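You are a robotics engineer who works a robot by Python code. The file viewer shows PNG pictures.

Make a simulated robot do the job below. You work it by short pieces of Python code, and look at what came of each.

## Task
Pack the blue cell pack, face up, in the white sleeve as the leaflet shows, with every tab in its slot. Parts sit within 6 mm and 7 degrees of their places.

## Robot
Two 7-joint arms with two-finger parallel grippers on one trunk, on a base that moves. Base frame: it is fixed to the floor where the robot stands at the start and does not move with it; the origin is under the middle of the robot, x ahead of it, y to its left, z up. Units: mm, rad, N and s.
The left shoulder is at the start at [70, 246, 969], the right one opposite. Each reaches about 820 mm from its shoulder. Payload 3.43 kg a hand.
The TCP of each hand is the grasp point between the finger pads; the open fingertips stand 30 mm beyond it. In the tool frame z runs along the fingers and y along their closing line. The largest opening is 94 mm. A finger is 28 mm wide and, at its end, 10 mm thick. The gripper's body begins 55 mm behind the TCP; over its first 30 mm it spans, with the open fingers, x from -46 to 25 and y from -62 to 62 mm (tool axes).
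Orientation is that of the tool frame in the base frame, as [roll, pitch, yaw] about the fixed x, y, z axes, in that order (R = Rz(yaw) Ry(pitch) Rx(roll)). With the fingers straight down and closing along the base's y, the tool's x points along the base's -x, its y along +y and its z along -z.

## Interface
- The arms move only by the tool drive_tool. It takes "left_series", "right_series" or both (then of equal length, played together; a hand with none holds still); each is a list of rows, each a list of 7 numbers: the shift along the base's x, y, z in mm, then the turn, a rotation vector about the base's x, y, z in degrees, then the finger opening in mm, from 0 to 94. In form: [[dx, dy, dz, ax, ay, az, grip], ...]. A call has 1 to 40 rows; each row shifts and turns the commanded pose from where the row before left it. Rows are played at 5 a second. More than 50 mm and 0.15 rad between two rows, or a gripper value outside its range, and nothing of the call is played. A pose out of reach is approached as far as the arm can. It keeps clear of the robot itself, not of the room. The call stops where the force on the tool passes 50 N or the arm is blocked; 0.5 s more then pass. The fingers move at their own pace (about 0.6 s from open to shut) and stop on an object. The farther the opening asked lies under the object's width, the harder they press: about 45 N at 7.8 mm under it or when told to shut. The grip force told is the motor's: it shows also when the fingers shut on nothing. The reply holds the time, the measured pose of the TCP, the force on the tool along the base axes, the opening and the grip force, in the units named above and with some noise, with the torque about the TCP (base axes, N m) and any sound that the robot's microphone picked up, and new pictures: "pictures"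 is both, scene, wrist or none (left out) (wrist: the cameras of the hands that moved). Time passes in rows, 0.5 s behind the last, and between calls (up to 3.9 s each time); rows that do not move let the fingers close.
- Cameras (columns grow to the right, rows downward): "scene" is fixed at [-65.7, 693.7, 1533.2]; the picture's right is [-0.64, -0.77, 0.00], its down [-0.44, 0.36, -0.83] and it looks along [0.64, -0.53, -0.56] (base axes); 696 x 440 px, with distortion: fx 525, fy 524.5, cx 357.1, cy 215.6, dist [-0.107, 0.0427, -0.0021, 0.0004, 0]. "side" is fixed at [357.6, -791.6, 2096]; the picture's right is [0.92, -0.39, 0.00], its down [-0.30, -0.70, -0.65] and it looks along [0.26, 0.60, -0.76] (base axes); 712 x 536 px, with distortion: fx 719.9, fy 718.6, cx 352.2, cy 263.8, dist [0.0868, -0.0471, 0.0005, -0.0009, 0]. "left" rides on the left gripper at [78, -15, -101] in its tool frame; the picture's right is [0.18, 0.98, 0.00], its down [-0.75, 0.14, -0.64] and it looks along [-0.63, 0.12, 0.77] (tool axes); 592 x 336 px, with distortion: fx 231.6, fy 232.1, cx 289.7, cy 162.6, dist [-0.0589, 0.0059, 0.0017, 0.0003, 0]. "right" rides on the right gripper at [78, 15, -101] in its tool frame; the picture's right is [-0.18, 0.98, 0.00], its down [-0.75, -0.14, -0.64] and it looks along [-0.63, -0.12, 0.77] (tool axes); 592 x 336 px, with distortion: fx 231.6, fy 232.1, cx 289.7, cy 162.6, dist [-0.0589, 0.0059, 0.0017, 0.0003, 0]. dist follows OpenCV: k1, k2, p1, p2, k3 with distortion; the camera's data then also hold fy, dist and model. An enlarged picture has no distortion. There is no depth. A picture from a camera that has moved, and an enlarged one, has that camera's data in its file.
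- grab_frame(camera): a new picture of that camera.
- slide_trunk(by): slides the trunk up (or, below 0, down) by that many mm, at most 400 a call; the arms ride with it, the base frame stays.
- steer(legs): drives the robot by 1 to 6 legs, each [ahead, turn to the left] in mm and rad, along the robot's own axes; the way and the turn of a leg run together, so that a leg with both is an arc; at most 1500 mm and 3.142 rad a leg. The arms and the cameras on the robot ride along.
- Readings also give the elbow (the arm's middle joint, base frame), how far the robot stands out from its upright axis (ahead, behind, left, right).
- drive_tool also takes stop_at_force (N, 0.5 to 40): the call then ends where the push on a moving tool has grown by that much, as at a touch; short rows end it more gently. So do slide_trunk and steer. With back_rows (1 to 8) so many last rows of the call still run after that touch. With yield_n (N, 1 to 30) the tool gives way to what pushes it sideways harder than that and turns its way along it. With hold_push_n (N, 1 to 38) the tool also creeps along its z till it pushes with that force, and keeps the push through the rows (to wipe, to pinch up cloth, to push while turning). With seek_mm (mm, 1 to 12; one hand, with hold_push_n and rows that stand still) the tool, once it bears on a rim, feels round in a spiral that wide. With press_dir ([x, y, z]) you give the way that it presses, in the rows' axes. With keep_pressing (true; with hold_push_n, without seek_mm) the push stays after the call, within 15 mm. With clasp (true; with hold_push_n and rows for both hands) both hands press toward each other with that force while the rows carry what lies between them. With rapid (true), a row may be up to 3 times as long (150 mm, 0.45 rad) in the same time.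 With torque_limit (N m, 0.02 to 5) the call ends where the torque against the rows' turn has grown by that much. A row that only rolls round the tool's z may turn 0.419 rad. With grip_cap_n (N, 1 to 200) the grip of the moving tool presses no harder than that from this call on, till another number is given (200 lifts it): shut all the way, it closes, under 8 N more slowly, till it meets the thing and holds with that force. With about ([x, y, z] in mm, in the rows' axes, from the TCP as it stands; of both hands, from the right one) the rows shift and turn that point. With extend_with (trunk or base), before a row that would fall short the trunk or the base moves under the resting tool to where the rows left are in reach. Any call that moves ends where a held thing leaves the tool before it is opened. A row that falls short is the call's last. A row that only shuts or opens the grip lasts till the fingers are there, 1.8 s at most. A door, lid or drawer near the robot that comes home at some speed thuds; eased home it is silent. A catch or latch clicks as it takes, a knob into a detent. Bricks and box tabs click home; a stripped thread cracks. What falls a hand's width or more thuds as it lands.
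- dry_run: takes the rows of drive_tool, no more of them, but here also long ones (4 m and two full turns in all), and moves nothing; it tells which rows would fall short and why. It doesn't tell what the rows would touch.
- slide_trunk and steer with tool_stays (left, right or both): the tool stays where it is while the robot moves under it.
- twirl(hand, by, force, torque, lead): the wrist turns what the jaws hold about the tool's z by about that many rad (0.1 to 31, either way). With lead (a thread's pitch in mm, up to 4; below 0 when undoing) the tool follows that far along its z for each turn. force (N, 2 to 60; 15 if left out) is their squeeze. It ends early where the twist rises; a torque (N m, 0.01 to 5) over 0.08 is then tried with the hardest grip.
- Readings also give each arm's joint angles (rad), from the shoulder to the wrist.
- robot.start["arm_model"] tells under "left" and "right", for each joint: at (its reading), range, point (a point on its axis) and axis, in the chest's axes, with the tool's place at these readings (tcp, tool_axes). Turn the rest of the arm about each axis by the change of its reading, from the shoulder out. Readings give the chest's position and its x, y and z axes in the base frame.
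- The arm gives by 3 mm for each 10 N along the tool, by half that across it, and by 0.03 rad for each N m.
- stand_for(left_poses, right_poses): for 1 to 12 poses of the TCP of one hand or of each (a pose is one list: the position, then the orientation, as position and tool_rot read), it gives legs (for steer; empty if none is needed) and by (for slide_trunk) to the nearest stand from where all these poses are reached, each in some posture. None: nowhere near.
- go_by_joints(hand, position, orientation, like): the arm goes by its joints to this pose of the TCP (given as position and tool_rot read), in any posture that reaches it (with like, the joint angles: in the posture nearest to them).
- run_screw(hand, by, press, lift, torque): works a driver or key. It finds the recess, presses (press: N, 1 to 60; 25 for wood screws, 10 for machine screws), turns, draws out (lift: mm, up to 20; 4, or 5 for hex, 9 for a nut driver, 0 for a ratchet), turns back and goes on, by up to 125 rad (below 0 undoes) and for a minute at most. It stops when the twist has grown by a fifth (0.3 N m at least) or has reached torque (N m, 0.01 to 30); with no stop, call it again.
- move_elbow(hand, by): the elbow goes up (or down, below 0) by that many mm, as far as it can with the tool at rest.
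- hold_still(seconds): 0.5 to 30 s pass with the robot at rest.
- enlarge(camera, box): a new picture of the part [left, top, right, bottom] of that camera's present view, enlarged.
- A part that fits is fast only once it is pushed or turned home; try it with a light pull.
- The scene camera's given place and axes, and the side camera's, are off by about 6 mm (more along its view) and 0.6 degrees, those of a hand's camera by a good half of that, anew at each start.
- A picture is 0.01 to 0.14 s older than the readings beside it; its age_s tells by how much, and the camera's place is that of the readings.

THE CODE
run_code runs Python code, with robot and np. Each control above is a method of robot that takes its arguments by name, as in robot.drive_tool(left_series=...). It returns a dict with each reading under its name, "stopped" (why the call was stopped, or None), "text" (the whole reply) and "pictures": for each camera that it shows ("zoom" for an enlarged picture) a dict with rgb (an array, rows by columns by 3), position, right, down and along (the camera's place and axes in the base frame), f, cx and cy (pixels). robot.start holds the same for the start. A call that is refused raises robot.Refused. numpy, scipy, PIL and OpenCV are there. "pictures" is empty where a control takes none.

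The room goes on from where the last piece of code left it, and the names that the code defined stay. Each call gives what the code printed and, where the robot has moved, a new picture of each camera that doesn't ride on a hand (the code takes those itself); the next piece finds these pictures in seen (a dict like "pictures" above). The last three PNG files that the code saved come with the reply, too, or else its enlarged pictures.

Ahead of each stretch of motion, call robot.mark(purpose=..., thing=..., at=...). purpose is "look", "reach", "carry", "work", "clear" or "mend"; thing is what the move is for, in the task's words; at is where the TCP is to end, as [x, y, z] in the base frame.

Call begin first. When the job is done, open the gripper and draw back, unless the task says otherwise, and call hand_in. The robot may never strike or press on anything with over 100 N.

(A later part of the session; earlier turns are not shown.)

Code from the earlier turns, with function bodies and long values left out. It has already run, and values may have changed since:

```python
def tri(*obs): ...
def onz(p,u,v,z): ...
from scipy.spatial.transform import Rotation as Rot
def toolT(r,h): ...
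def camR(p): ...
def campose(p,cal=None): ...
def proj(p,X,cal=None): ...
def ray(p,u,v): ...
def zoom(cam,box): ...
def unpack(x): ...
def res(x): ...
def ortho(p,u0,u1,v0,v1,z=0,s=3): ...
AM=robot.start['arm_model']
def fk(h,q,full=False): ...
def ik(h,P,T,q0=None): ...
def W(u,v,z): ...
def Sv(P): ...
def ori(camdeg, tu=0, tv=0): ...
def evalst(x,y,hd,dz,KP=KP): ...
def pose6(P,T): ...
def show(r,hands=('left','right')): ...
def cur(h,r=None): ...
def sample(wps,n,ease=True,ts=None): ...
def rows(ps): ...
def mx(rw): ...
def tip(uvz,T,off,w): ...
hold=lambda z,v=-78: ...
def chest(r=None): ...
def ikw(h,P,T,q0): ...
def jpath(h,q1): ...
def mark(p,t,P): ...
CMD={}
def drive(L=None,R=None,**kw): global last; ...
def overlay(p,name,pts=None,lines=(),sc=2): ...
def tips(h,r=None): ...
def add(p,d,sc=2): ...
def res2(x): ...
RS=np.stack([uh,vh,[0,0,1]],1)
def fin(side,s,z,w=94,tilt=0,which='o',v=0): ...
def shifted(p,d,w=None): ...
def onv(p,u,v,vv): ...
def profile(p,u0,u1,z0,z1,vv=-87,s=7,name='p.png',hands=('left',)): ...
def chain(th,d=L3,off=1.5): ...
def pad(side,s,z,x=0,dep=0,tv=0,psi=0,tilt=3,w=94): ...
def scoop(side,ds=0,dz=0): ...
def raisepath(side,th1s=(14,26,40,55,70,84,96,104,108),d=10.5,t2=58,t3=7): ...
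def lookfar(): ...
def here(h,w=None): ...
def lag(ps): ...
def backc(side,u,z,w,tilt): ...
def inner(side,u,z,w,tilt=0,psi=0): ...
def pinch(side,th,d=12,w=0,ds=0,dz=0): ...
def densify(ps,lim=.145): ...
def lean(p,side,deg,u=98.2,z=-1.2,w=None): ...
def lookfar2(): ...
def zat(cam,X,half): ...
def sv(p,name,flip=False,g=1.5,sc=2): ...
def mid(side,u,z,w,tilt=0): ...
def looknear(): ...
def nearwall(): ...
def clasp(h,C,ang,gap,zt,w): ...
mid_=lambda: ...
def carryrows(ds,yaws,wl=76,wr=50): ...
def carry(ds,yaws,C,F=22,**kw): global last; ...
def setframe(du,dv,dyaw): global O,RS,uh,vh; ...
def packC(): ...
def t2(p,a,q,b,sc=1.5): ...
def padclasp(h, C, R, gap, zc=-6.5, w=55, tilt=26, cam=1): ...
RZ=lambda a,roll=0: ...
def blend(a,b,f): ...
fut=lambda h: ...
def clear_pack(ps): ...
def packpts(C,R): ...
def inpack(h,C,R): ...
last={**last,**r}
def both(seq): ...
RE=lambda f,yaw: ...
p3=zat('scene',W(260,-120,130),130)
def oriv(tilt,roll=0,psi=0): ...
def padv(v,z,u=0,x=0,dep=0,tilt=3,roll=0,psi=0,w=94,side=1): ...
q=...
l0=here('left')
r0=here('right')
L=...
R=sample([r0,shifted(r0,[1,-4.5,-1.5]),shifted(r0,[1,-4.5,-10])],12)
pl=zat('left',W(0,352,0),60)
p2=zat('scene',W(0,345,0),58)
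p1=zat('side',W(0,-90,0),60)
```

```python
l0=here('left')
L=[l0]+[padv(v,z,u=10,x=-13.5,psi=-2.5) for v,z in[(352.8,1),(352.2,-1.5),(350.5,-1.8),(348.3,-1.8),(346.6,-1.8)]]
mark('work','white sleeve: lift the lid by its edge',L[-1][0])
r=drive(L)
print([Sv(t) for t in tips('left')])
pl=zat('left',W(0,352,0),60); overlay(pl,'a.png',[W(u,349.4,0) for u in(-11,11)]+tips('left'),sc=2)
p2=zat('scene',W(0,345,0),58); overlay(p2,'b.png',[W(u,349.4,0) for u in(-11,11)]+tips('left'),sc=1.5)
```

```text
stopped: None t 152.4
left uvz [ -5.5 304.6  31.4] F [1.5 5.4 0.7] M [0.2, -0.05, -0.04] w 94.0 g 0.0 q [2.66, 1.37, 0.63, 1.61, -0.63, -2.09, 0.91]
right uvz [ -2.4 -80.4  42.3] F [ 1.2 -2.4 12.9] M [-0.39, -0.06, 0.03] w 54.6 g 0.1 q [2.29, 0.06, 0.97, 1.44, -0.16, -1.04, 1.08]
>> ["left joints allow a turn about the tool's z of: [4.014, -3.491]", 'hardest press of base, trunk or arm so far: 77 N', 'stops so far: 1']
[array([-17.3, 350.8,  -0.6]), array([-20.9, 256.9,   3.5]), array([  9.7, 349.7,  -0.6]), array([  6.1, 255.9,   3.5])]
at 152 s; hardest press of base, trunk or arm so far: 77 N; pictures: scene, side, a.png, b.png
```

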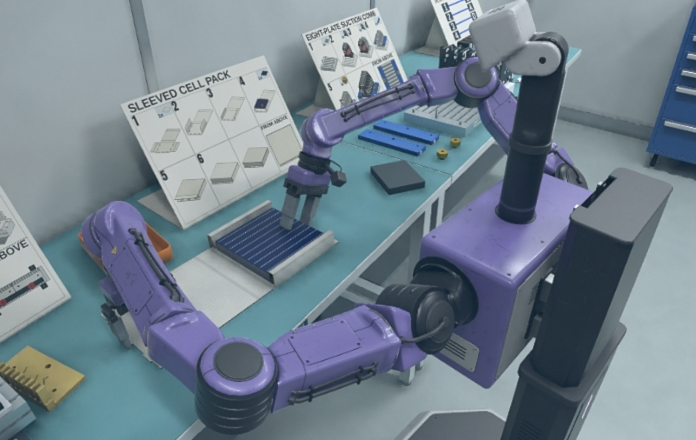

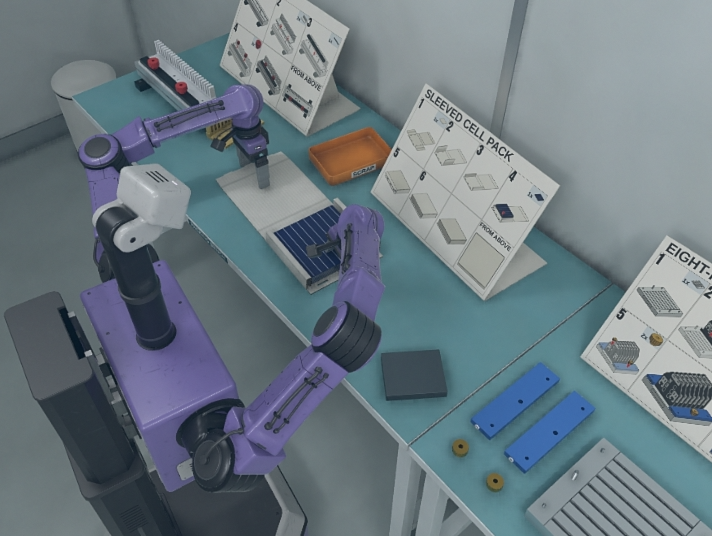

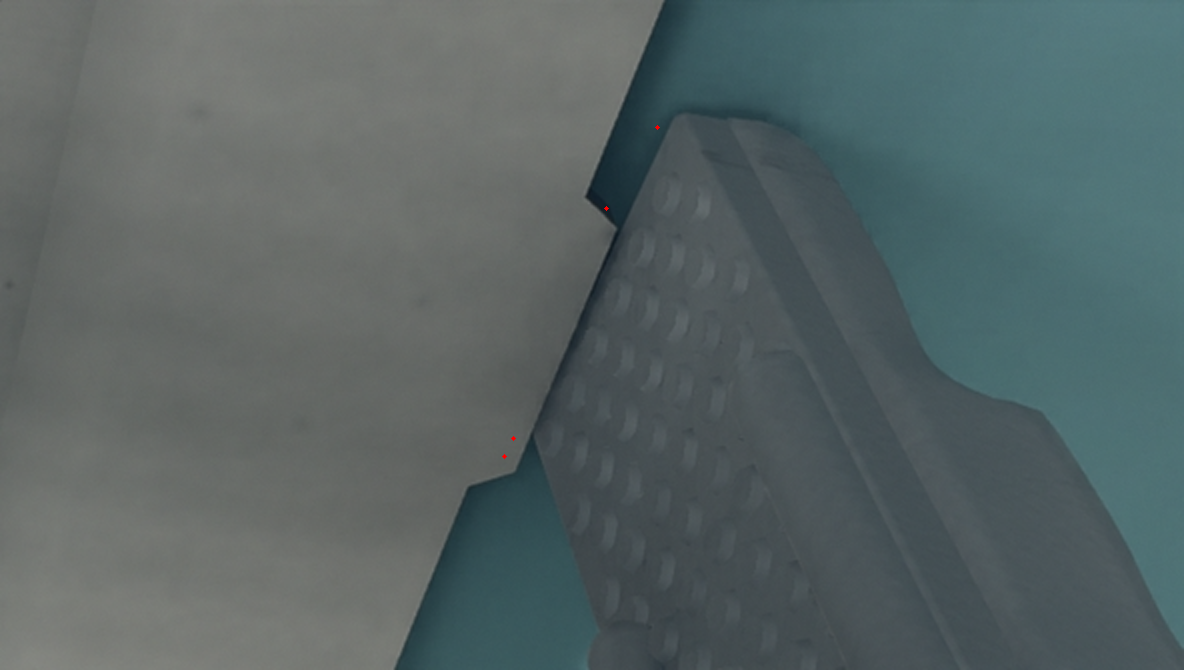

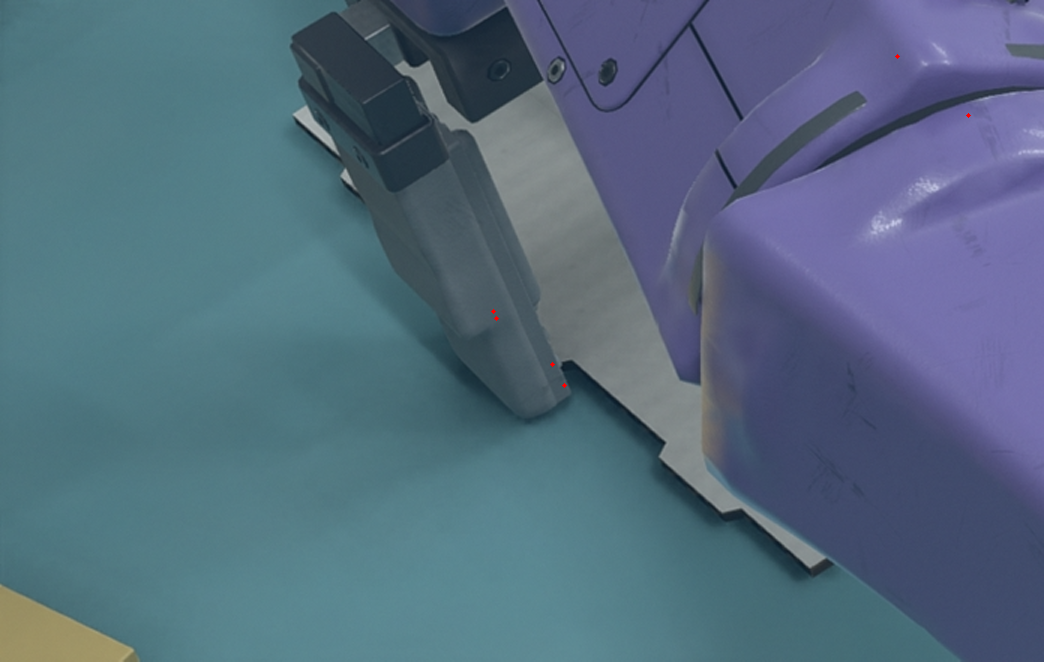

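```python
A=[(346.5,-1.6,3,-2.3),(346.3,.5,8,-2),(346,3.3,14,-2),(345.7,6.5,19,-1.5)]
B=[(345.3,9.5,19,1.5,3),(345,12.5,15,2.5,3),(344.7,16,9,2.5,4),(344.4,19.5,3,2,6),(344,23,0,0,10)]
L=[CMD['left']]+[padv(v,z,u=10,x=-13.5,roll=ro,psi=ps) for v,z,ro,ps in A]+[padv(v,z,u=-11.3,x=6.6,dep=6.9,roll=ro,psi=ps,tilt=t) for v,z,ro,ps,t in B]
print(mx(rows(L)),robot.dry_run(left_series=rows(L))['text'])
mark('work','white sleeve: lift the lid by its edge',L[-1][0])
r=drive(L)
print([Sv(t) for t in tips('left')])
pl=zat('left',W(0,348,22),60); overlay(pl,'a.png',[W(u,348.2,24) for u in(-11,11)]+tips('left'),sc=2)
p2=zat('scene',W(0,320,10),80); overlay(p2,'b.png',[W(u,348.2,24) for u in(-71,-49)]+tips('left'),sc=1.5)
```

```text
(np.float64(6.4), np.float64(0.111)) every row is in reach
stopped: None t 154.6
left uvz [ -5.7 306.1  55.5] F [ 1.1 11.7  0.4] M [0.45, -0.07, 0.01] w 94.0 g 0.2 q [2.57, 1.39, 0.79, 1.54, -0.5, -2.18, 0.97]
right uvz [ -2.3 -80.6  42.1] F [-0.9 -2.8 14.5] M [-0.44, 0.05, 0.04] w 54.7 g 0.1 q [2.29, 0.06, 0.96, 1.44, -0.16, -1.05, 1.07]
>> ["left joints allow a turn about the tool's z of: [4.014, -2.269]", 'hardest press of base, trunk or arm so far: 77 N', 'stops so far: 1']
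[array([-19.5, 347.6,  18.4]), array([-18.8, 254.8,  33.4]), array([  7.5, 347.8,  18.4]), array([  8.2, 255. ,  33.3])]
at 155 s; hardest press of base, trunk or arm so far: 77 N; pictures: scene, side, a.png, b.png
```

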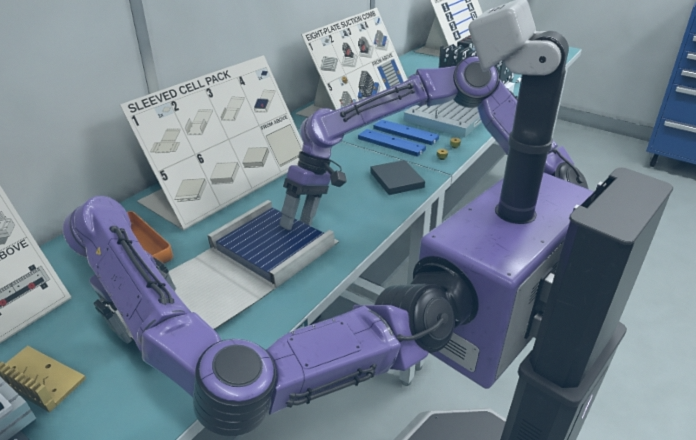

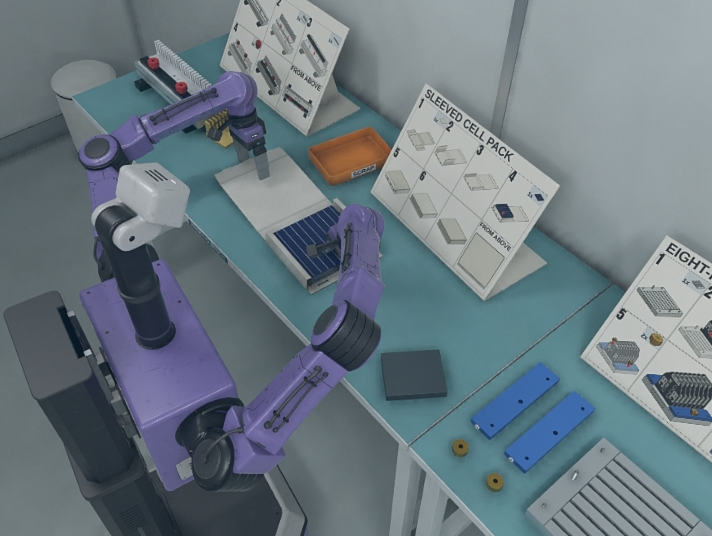

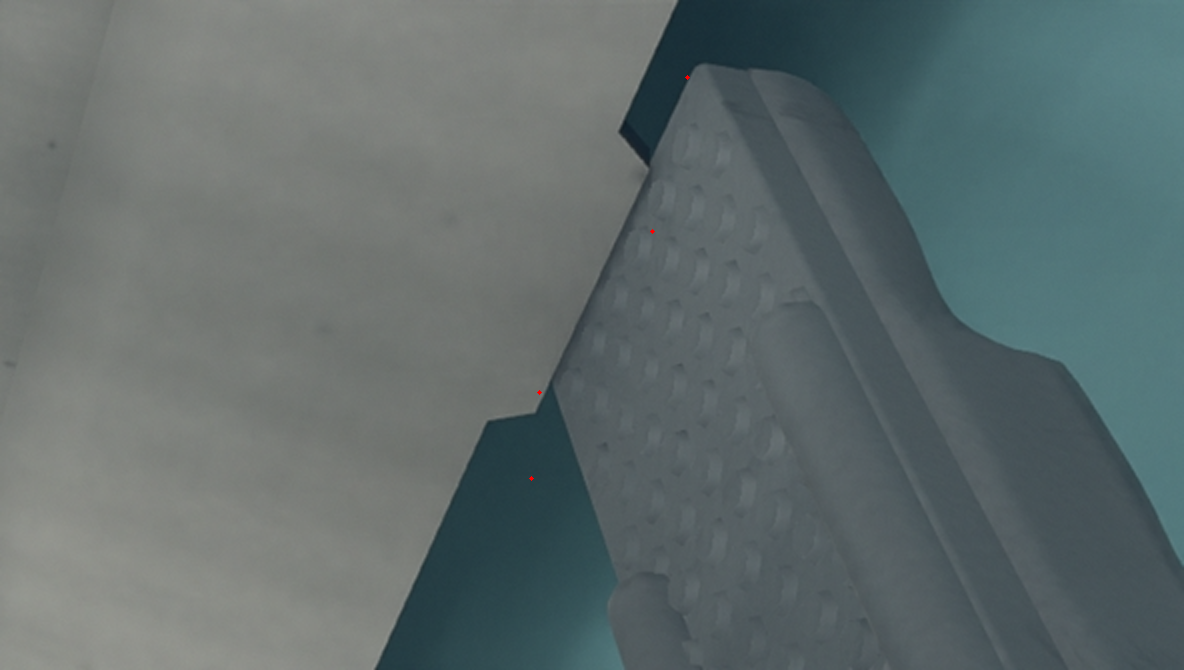

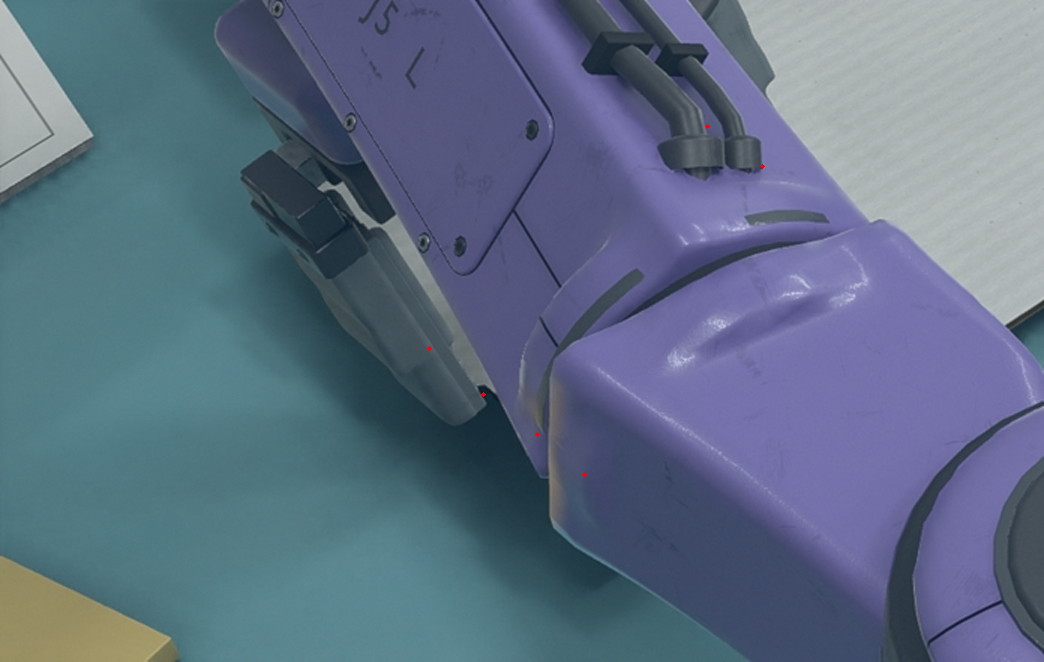

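```python
vc=lambda h,rl: 343.6-(h+2.8)**2/470+rl
A=[(18,4,-2,.2),(20.5,10,-3.5,.4),(23.5,16,-3.5,.6),(26.5,21,-2,.8)]
B=[(30,21,2,12,.9),(34,21,6,16,.8),(38,20,8,21,.7),(42,19,8,26,.6)]
L=[CMD['left']]+[padv(vc(h,rl),h,u=8.8,x=-13.5,roll=ro,psi=ps,tilt=10) for h,ro,ps,rl in A]+[padv(vc(h,rl),h,u=-11,x=5,dep=7.1,roll=ro,psi=ps,tilt=t) for h,ro,ps,t,rl in B]
print(mx(rows(L)),robot.dry_run(left_series=rows(L))['text'])
mark('work','white sleeve: lift the lid by its edge',L[-1][0])
r=drive(L)
print([Sv(t) for t in tips('left')])
P,T,w=cur('left'); print('contact',Sv(P+T@[5,47,22.9]))
pl=zat('left',P+T@[0,47,25],60); overlay(pl,'a.png',tips('left')+[P+T@[5,47,22.9]],sc=2)
p1=zat('side',W(0,220,20),110); sv(p1,'b.png',g=1.1,sc=1.5)
```

```text
(np.float64(7.8), np.float64(0.105)) every row is in reach
stopped: None t 156.6
left uvz [ -8.9 308.3  84. ] F [ 0.3 -0.2  0. ] M [0.02, 0.01, -0.03] w 94.0 g 0.0 q [2.69, 1.71, 0.92, 1.7, -0.68, -1.95, 1.03]
right uvz [ -2.2 -81.   42.3] F [ 0.5  0.2 13.2] M [-0.28, 0.05, 0.01] w 54.4 g 0.0 q [2.29, 0.06, 0.96, 1.44, -0.16, -1.04, 1.07]
>> ["left joints allow a turn about the tool's z of: [4.014, -1.92]", 'hardest press of base, trunk or arm so far: 77 N', 'stops so far: 1']
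[array([-15.9, 335.6,  34.1]), array([ -3.6, 251.9,  74.9]), array([  8.8, 343.1,  42. ]), array([ 21.1, 259.4,  82.8])]
contact [-10.9 340.6  42.6]
at 157 s; hardest press of base, trunk or arm so far: 77 N; pictures: scene, side, a.png, b.png
```

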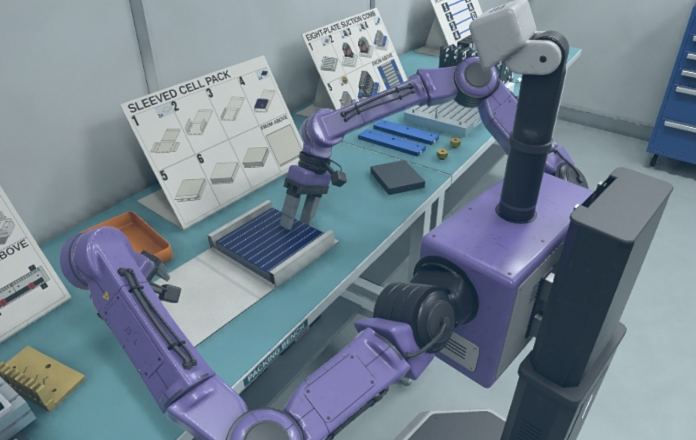

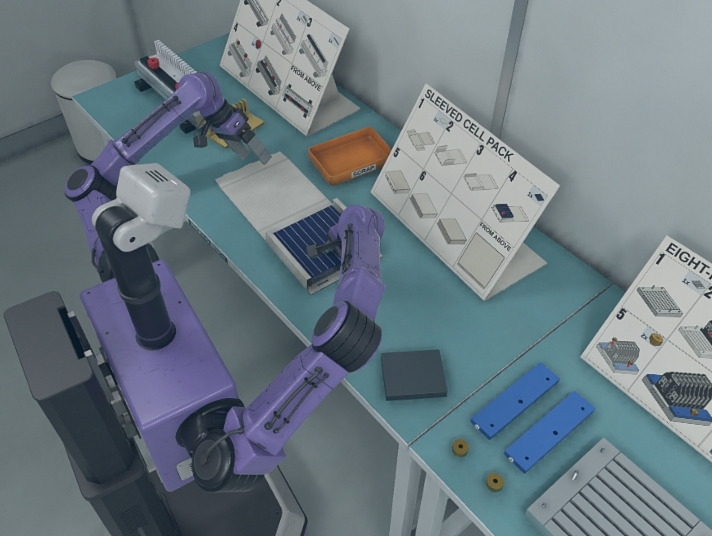

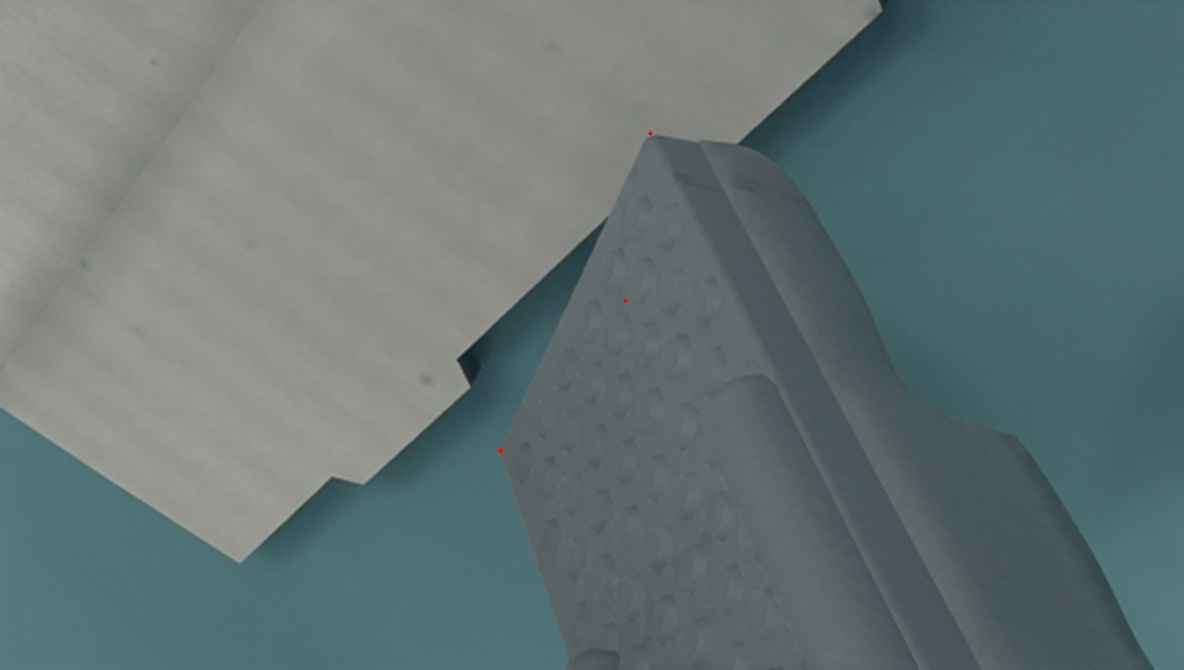

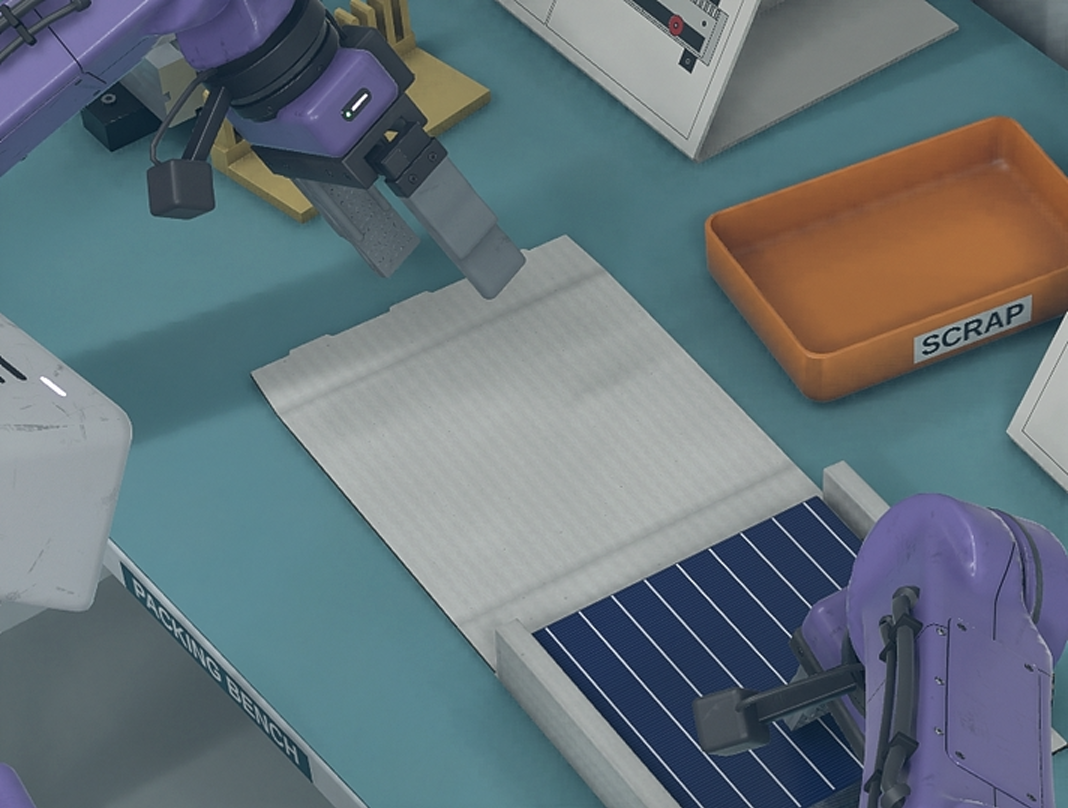

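```python
pts=[W(u,349.4,0) for u in(-71,-49,-11,11,49,71)]+[W(u,346.2,0) for u in(-96,-30,30,96)]
pl=zat('left',W(10,345,0),110); overlay(pl,'a.png',pts,sc=2)
p1=zat('side',W(0,345,0),60); overlay(p1,'b.png',pts,sc=2)
p3=zat('side',W(-60,-50,0),60); overlay(p3,'c.png',[W(u,v,0) for u in(-73.8,-46.2) for v in(-89.3,-93.7)]+[W(-99,-103.4,0),W(99,-103.4,0)],sc=1.5)
```

```text
at 157 s; hardest press of base, trunk or arm so far: 77 N; pictures: a.png, b.png, c.png
```

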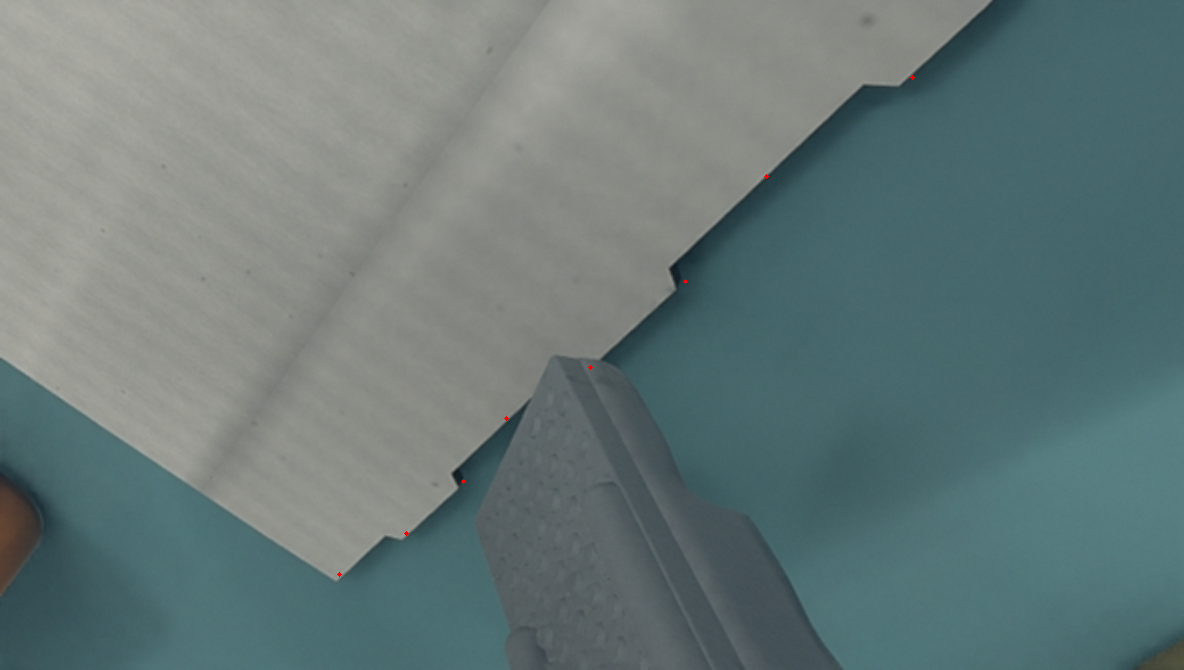

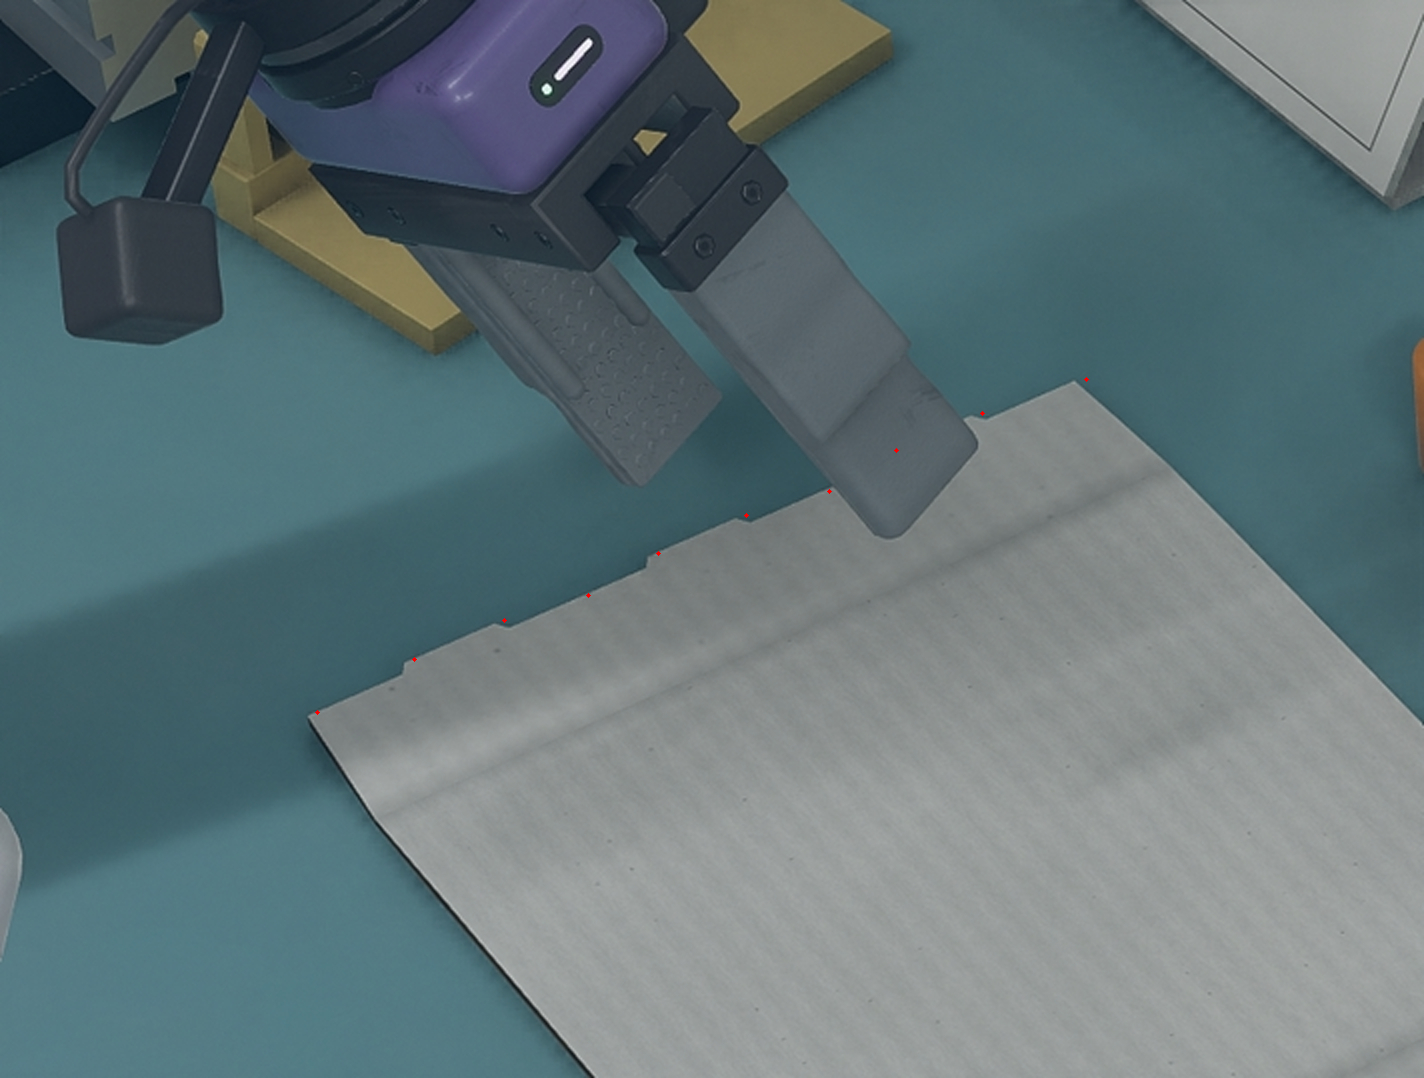

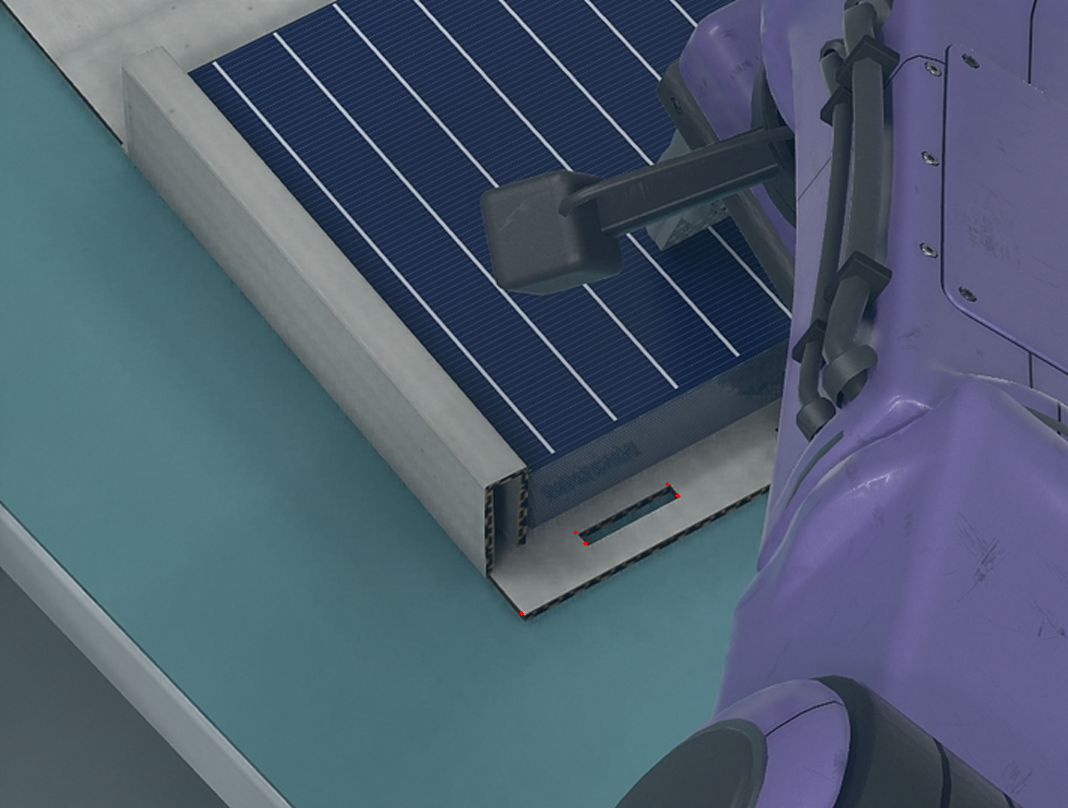

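```python
for a,b in[((899,85),(494,624)),((676,290),(648,558)),((336,581),(1075,381))]:
    print(t2(pl,a,p1,b,sc=2))
p2=zat('scene',W(-60,260,0),80); overlay(p2,'a.png',[W(-99,v,0) for v in(128.6,170,220,270,311.2)]+pts,sc=2)
p4=zoom('left',[0,0,592,336]); overlay(p4,'b.png',pts,sc=2)
```

```text
(array([-50.3, 348.3,   1.9]), [1.8, 1.8])
(array([-12.9, 348. ,   2.6]), [1.7, 1.7])
(array([ 92.9, 345.4,   2.9]), [1.1, 1.1])
at 157 s; hardest press of base, trunk or arm so far: 77 N; pictures: a.png, b.png
```

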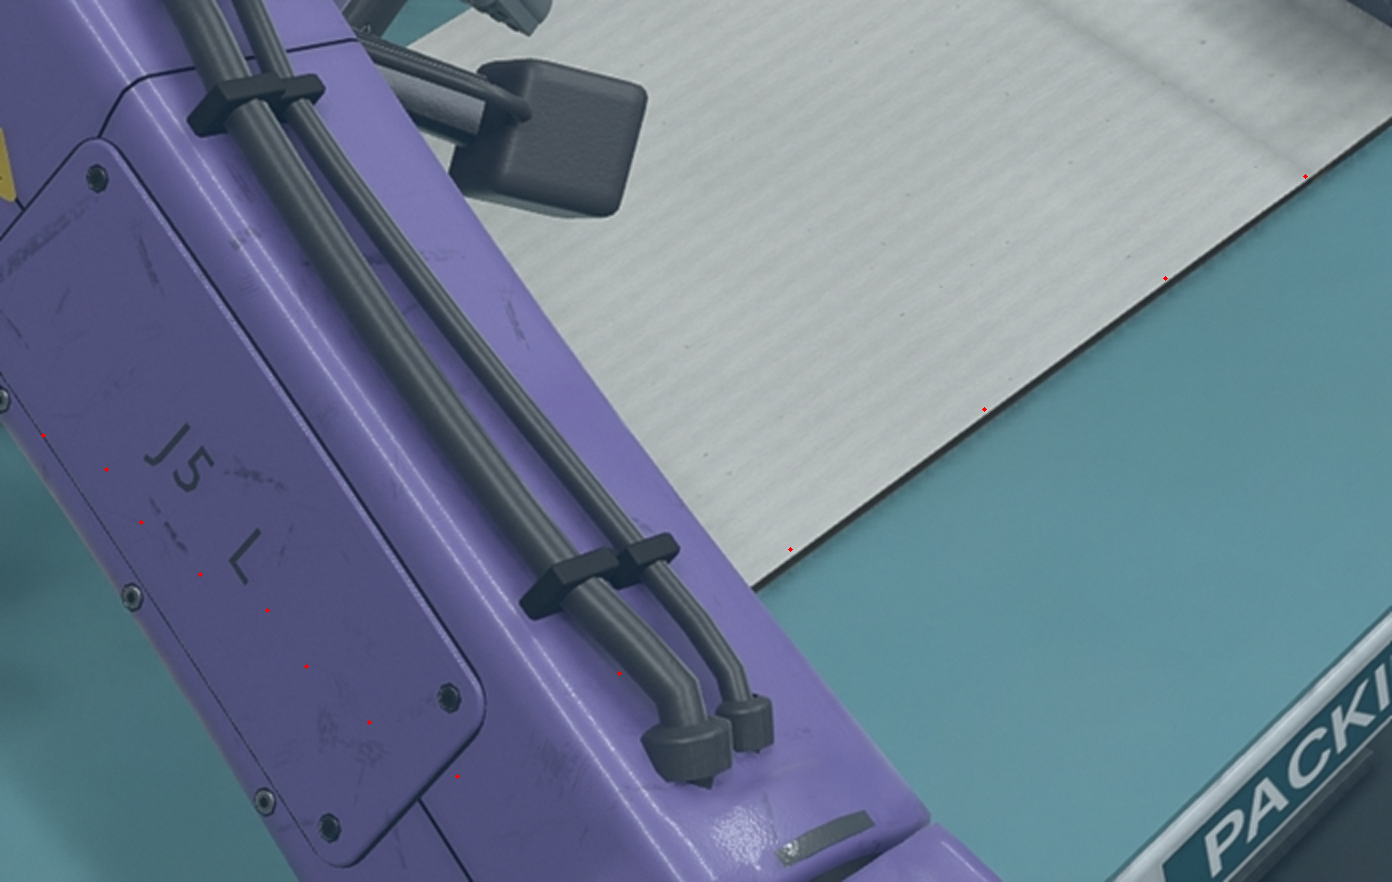

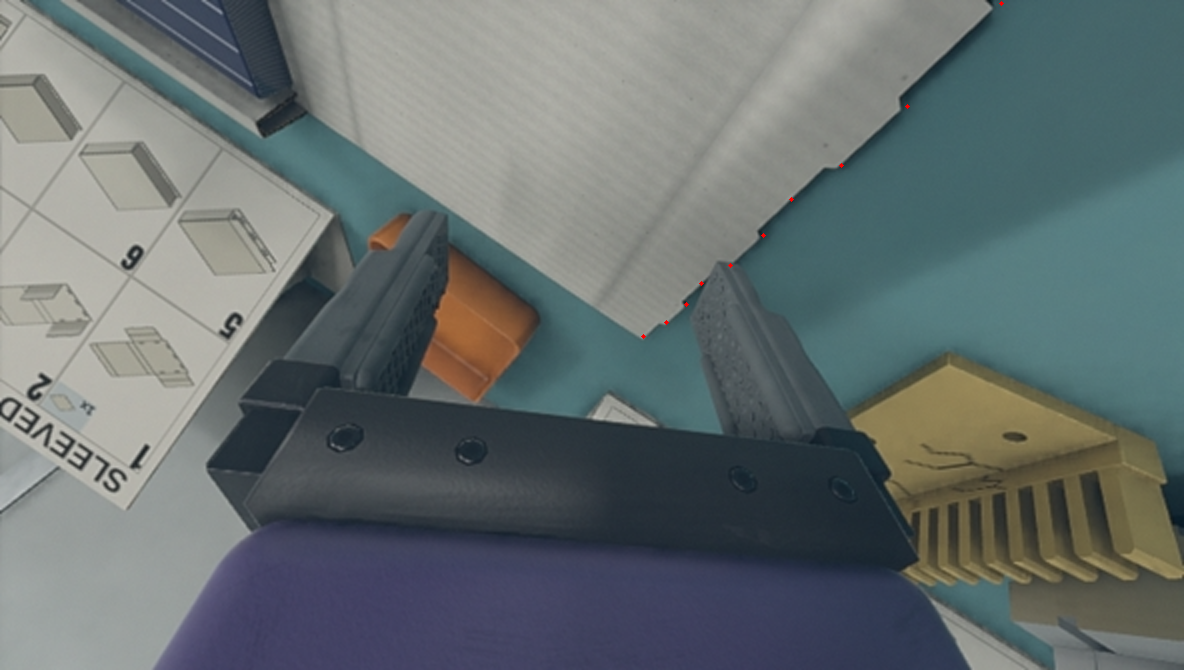

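```python
l0=here('left')
L=sample([l0,padv(353,16,u=-2.5,tilt=8,roll=4,psi=2),padv(354,-2.6,u=-2,tilt=2.5,psi=.3)],7,ts=[0,.62,1])
print(mx(rows(L)),robot.dry_run(left_series=rows(L))['text'])
mark('mend','white sleeve: edge of the lid flap',L[-1][0])
r=drive(L)
print([Sv(t) for t in tips('left')])
P,T,w=cur('left')
pl=zat('left',P+T@[0,47,25],60); overlay(pl,'a.png',tips('left')+[W(u-2,349,2.5) for u in(-11,11)],sc=2)
p2=zat('scene',W(0,345,0),58); overlay(p2,'b.png',[W(u-2,349,2.5) for u in(-71,-49,-11,11)]+tips('left'),sc=1.5)
```

```text
(np.float64(11.1), np.float64(0.134)) every row is in reach
stopped: None t 158.2
left uvz [ -2.  308.5  31.7] F [-0.4  1.5  3.5] M [0.21, 0.02, 0.13] w 94.0 g 0.0 q [2.42, 1.4, 0.9, 1.59, -0.64, -2.15, 0.98]
right uvz [ -3.  -81.1  42.5] F [ 2.   0.4 13.9] M [-0.26, -0.06, 0.04] w 54.4 g 0.0 q [2.29, 0.06, 0.96, 1.44, -0.16, -1.04, 1.07]
>> ["left joints allow a turn about the tool's z of: [4.014, -2.094]", 'hardest press of base, trunk or arm so far: 77 N', 'stops so far: 1']
[array([-15.7, 354.1,  -0.3]), array([-15.5, 260.2,   3.8]), array([ 11.3, 354.2,  -0.4]), array([ 11.5, 260.2,   3.7])]
at 158 s; hardest press of base, trunk or arm so far: 77 N; pictures: scene, side, a.png, b.png
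```

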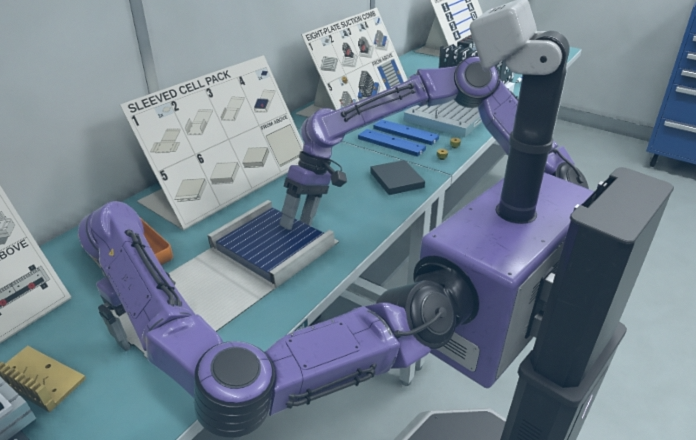

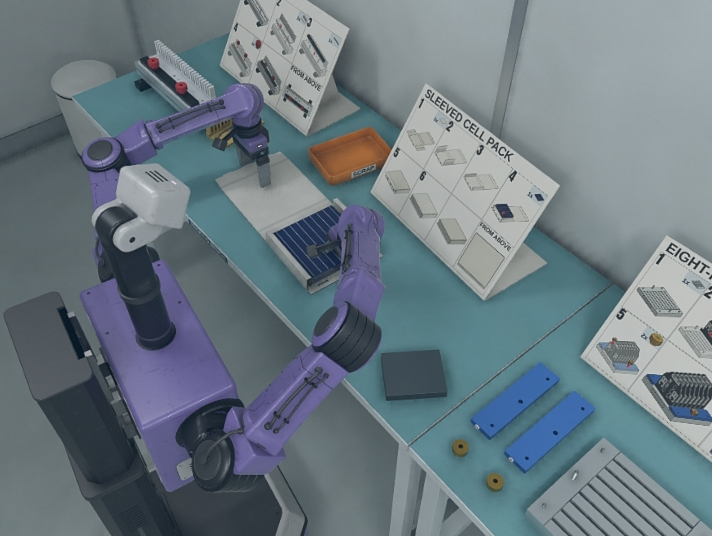

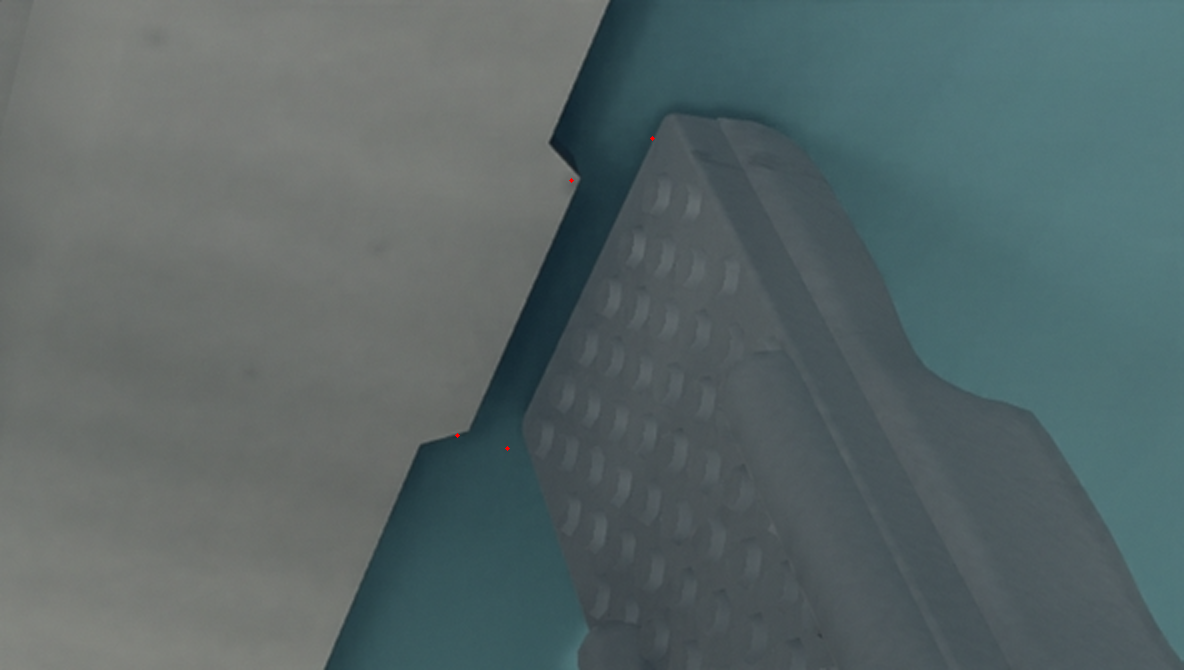

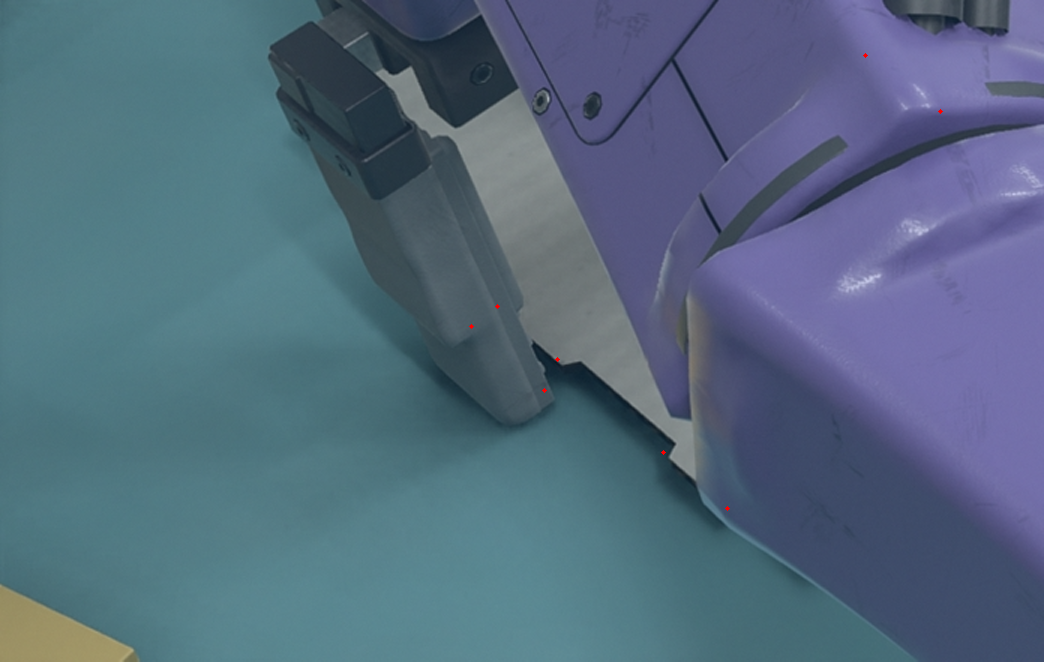

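```python
L=[CMD['left']]+[padv(v,z,u=-2,tilt=3,psi=.3) for v,z in[(351.5,-1.8),(348.5,-1.6),(345.6,-1.6)]]
mark('work','white sleeve: lift the lid by its edge',L[-1][0])
r=drive(L)
print([Sv(t) for t in tips('left')])
P,T,w=cur('left')
pl=zat('left',P+T@[0,47,25],60); overlay(pl,'a.png',tips('left')+[W(u-2,349,2.5) for u in(-11,11)],sc=2)
p2=zat('scene',W(0,345,0),58); overlay(p2,'b.png',[W(u-2,349,2.5) for u in(-71,-49,-11,11)]+tips('left'),sc=1.5)
```

```text
stopped: None t 159.1
left uvz [ -1.9 304.3  29.9] F [0.6 8.4 1.8] M [0.44, -0.02, 0.04] w 94.0 g 0.1 q [2.42, 1.4, 0.9, 1.6, -0.64, -2.15, 1.0]
right uvz [ -2.9 -80.8  42.3] F [ 0.6 -2.5 14.9] M [-0.42, 0.03, 0.01] w 54.4 g 0.0 q [2.29, 0.06, 0.96, 1.44, -0.16, -1.04, 1.07]
>> ["left joints allow a turn about the tool's z of: [4.014, -3.491]", 'hardest press of base, trunk or arm so far: 77 N', 'stops so far: 1']
[array([-15.7, 350. ,  -1.9]), array([-15.5, 256.1,   1.9]), array([ 11.3, 350. ,  -2.1]), array([ 11.5, 256.1,   1.8])]
at 159 s; hardest press of base, trunk or arm so far: 77 N; pictures: scene, side, a.png, b.png
```

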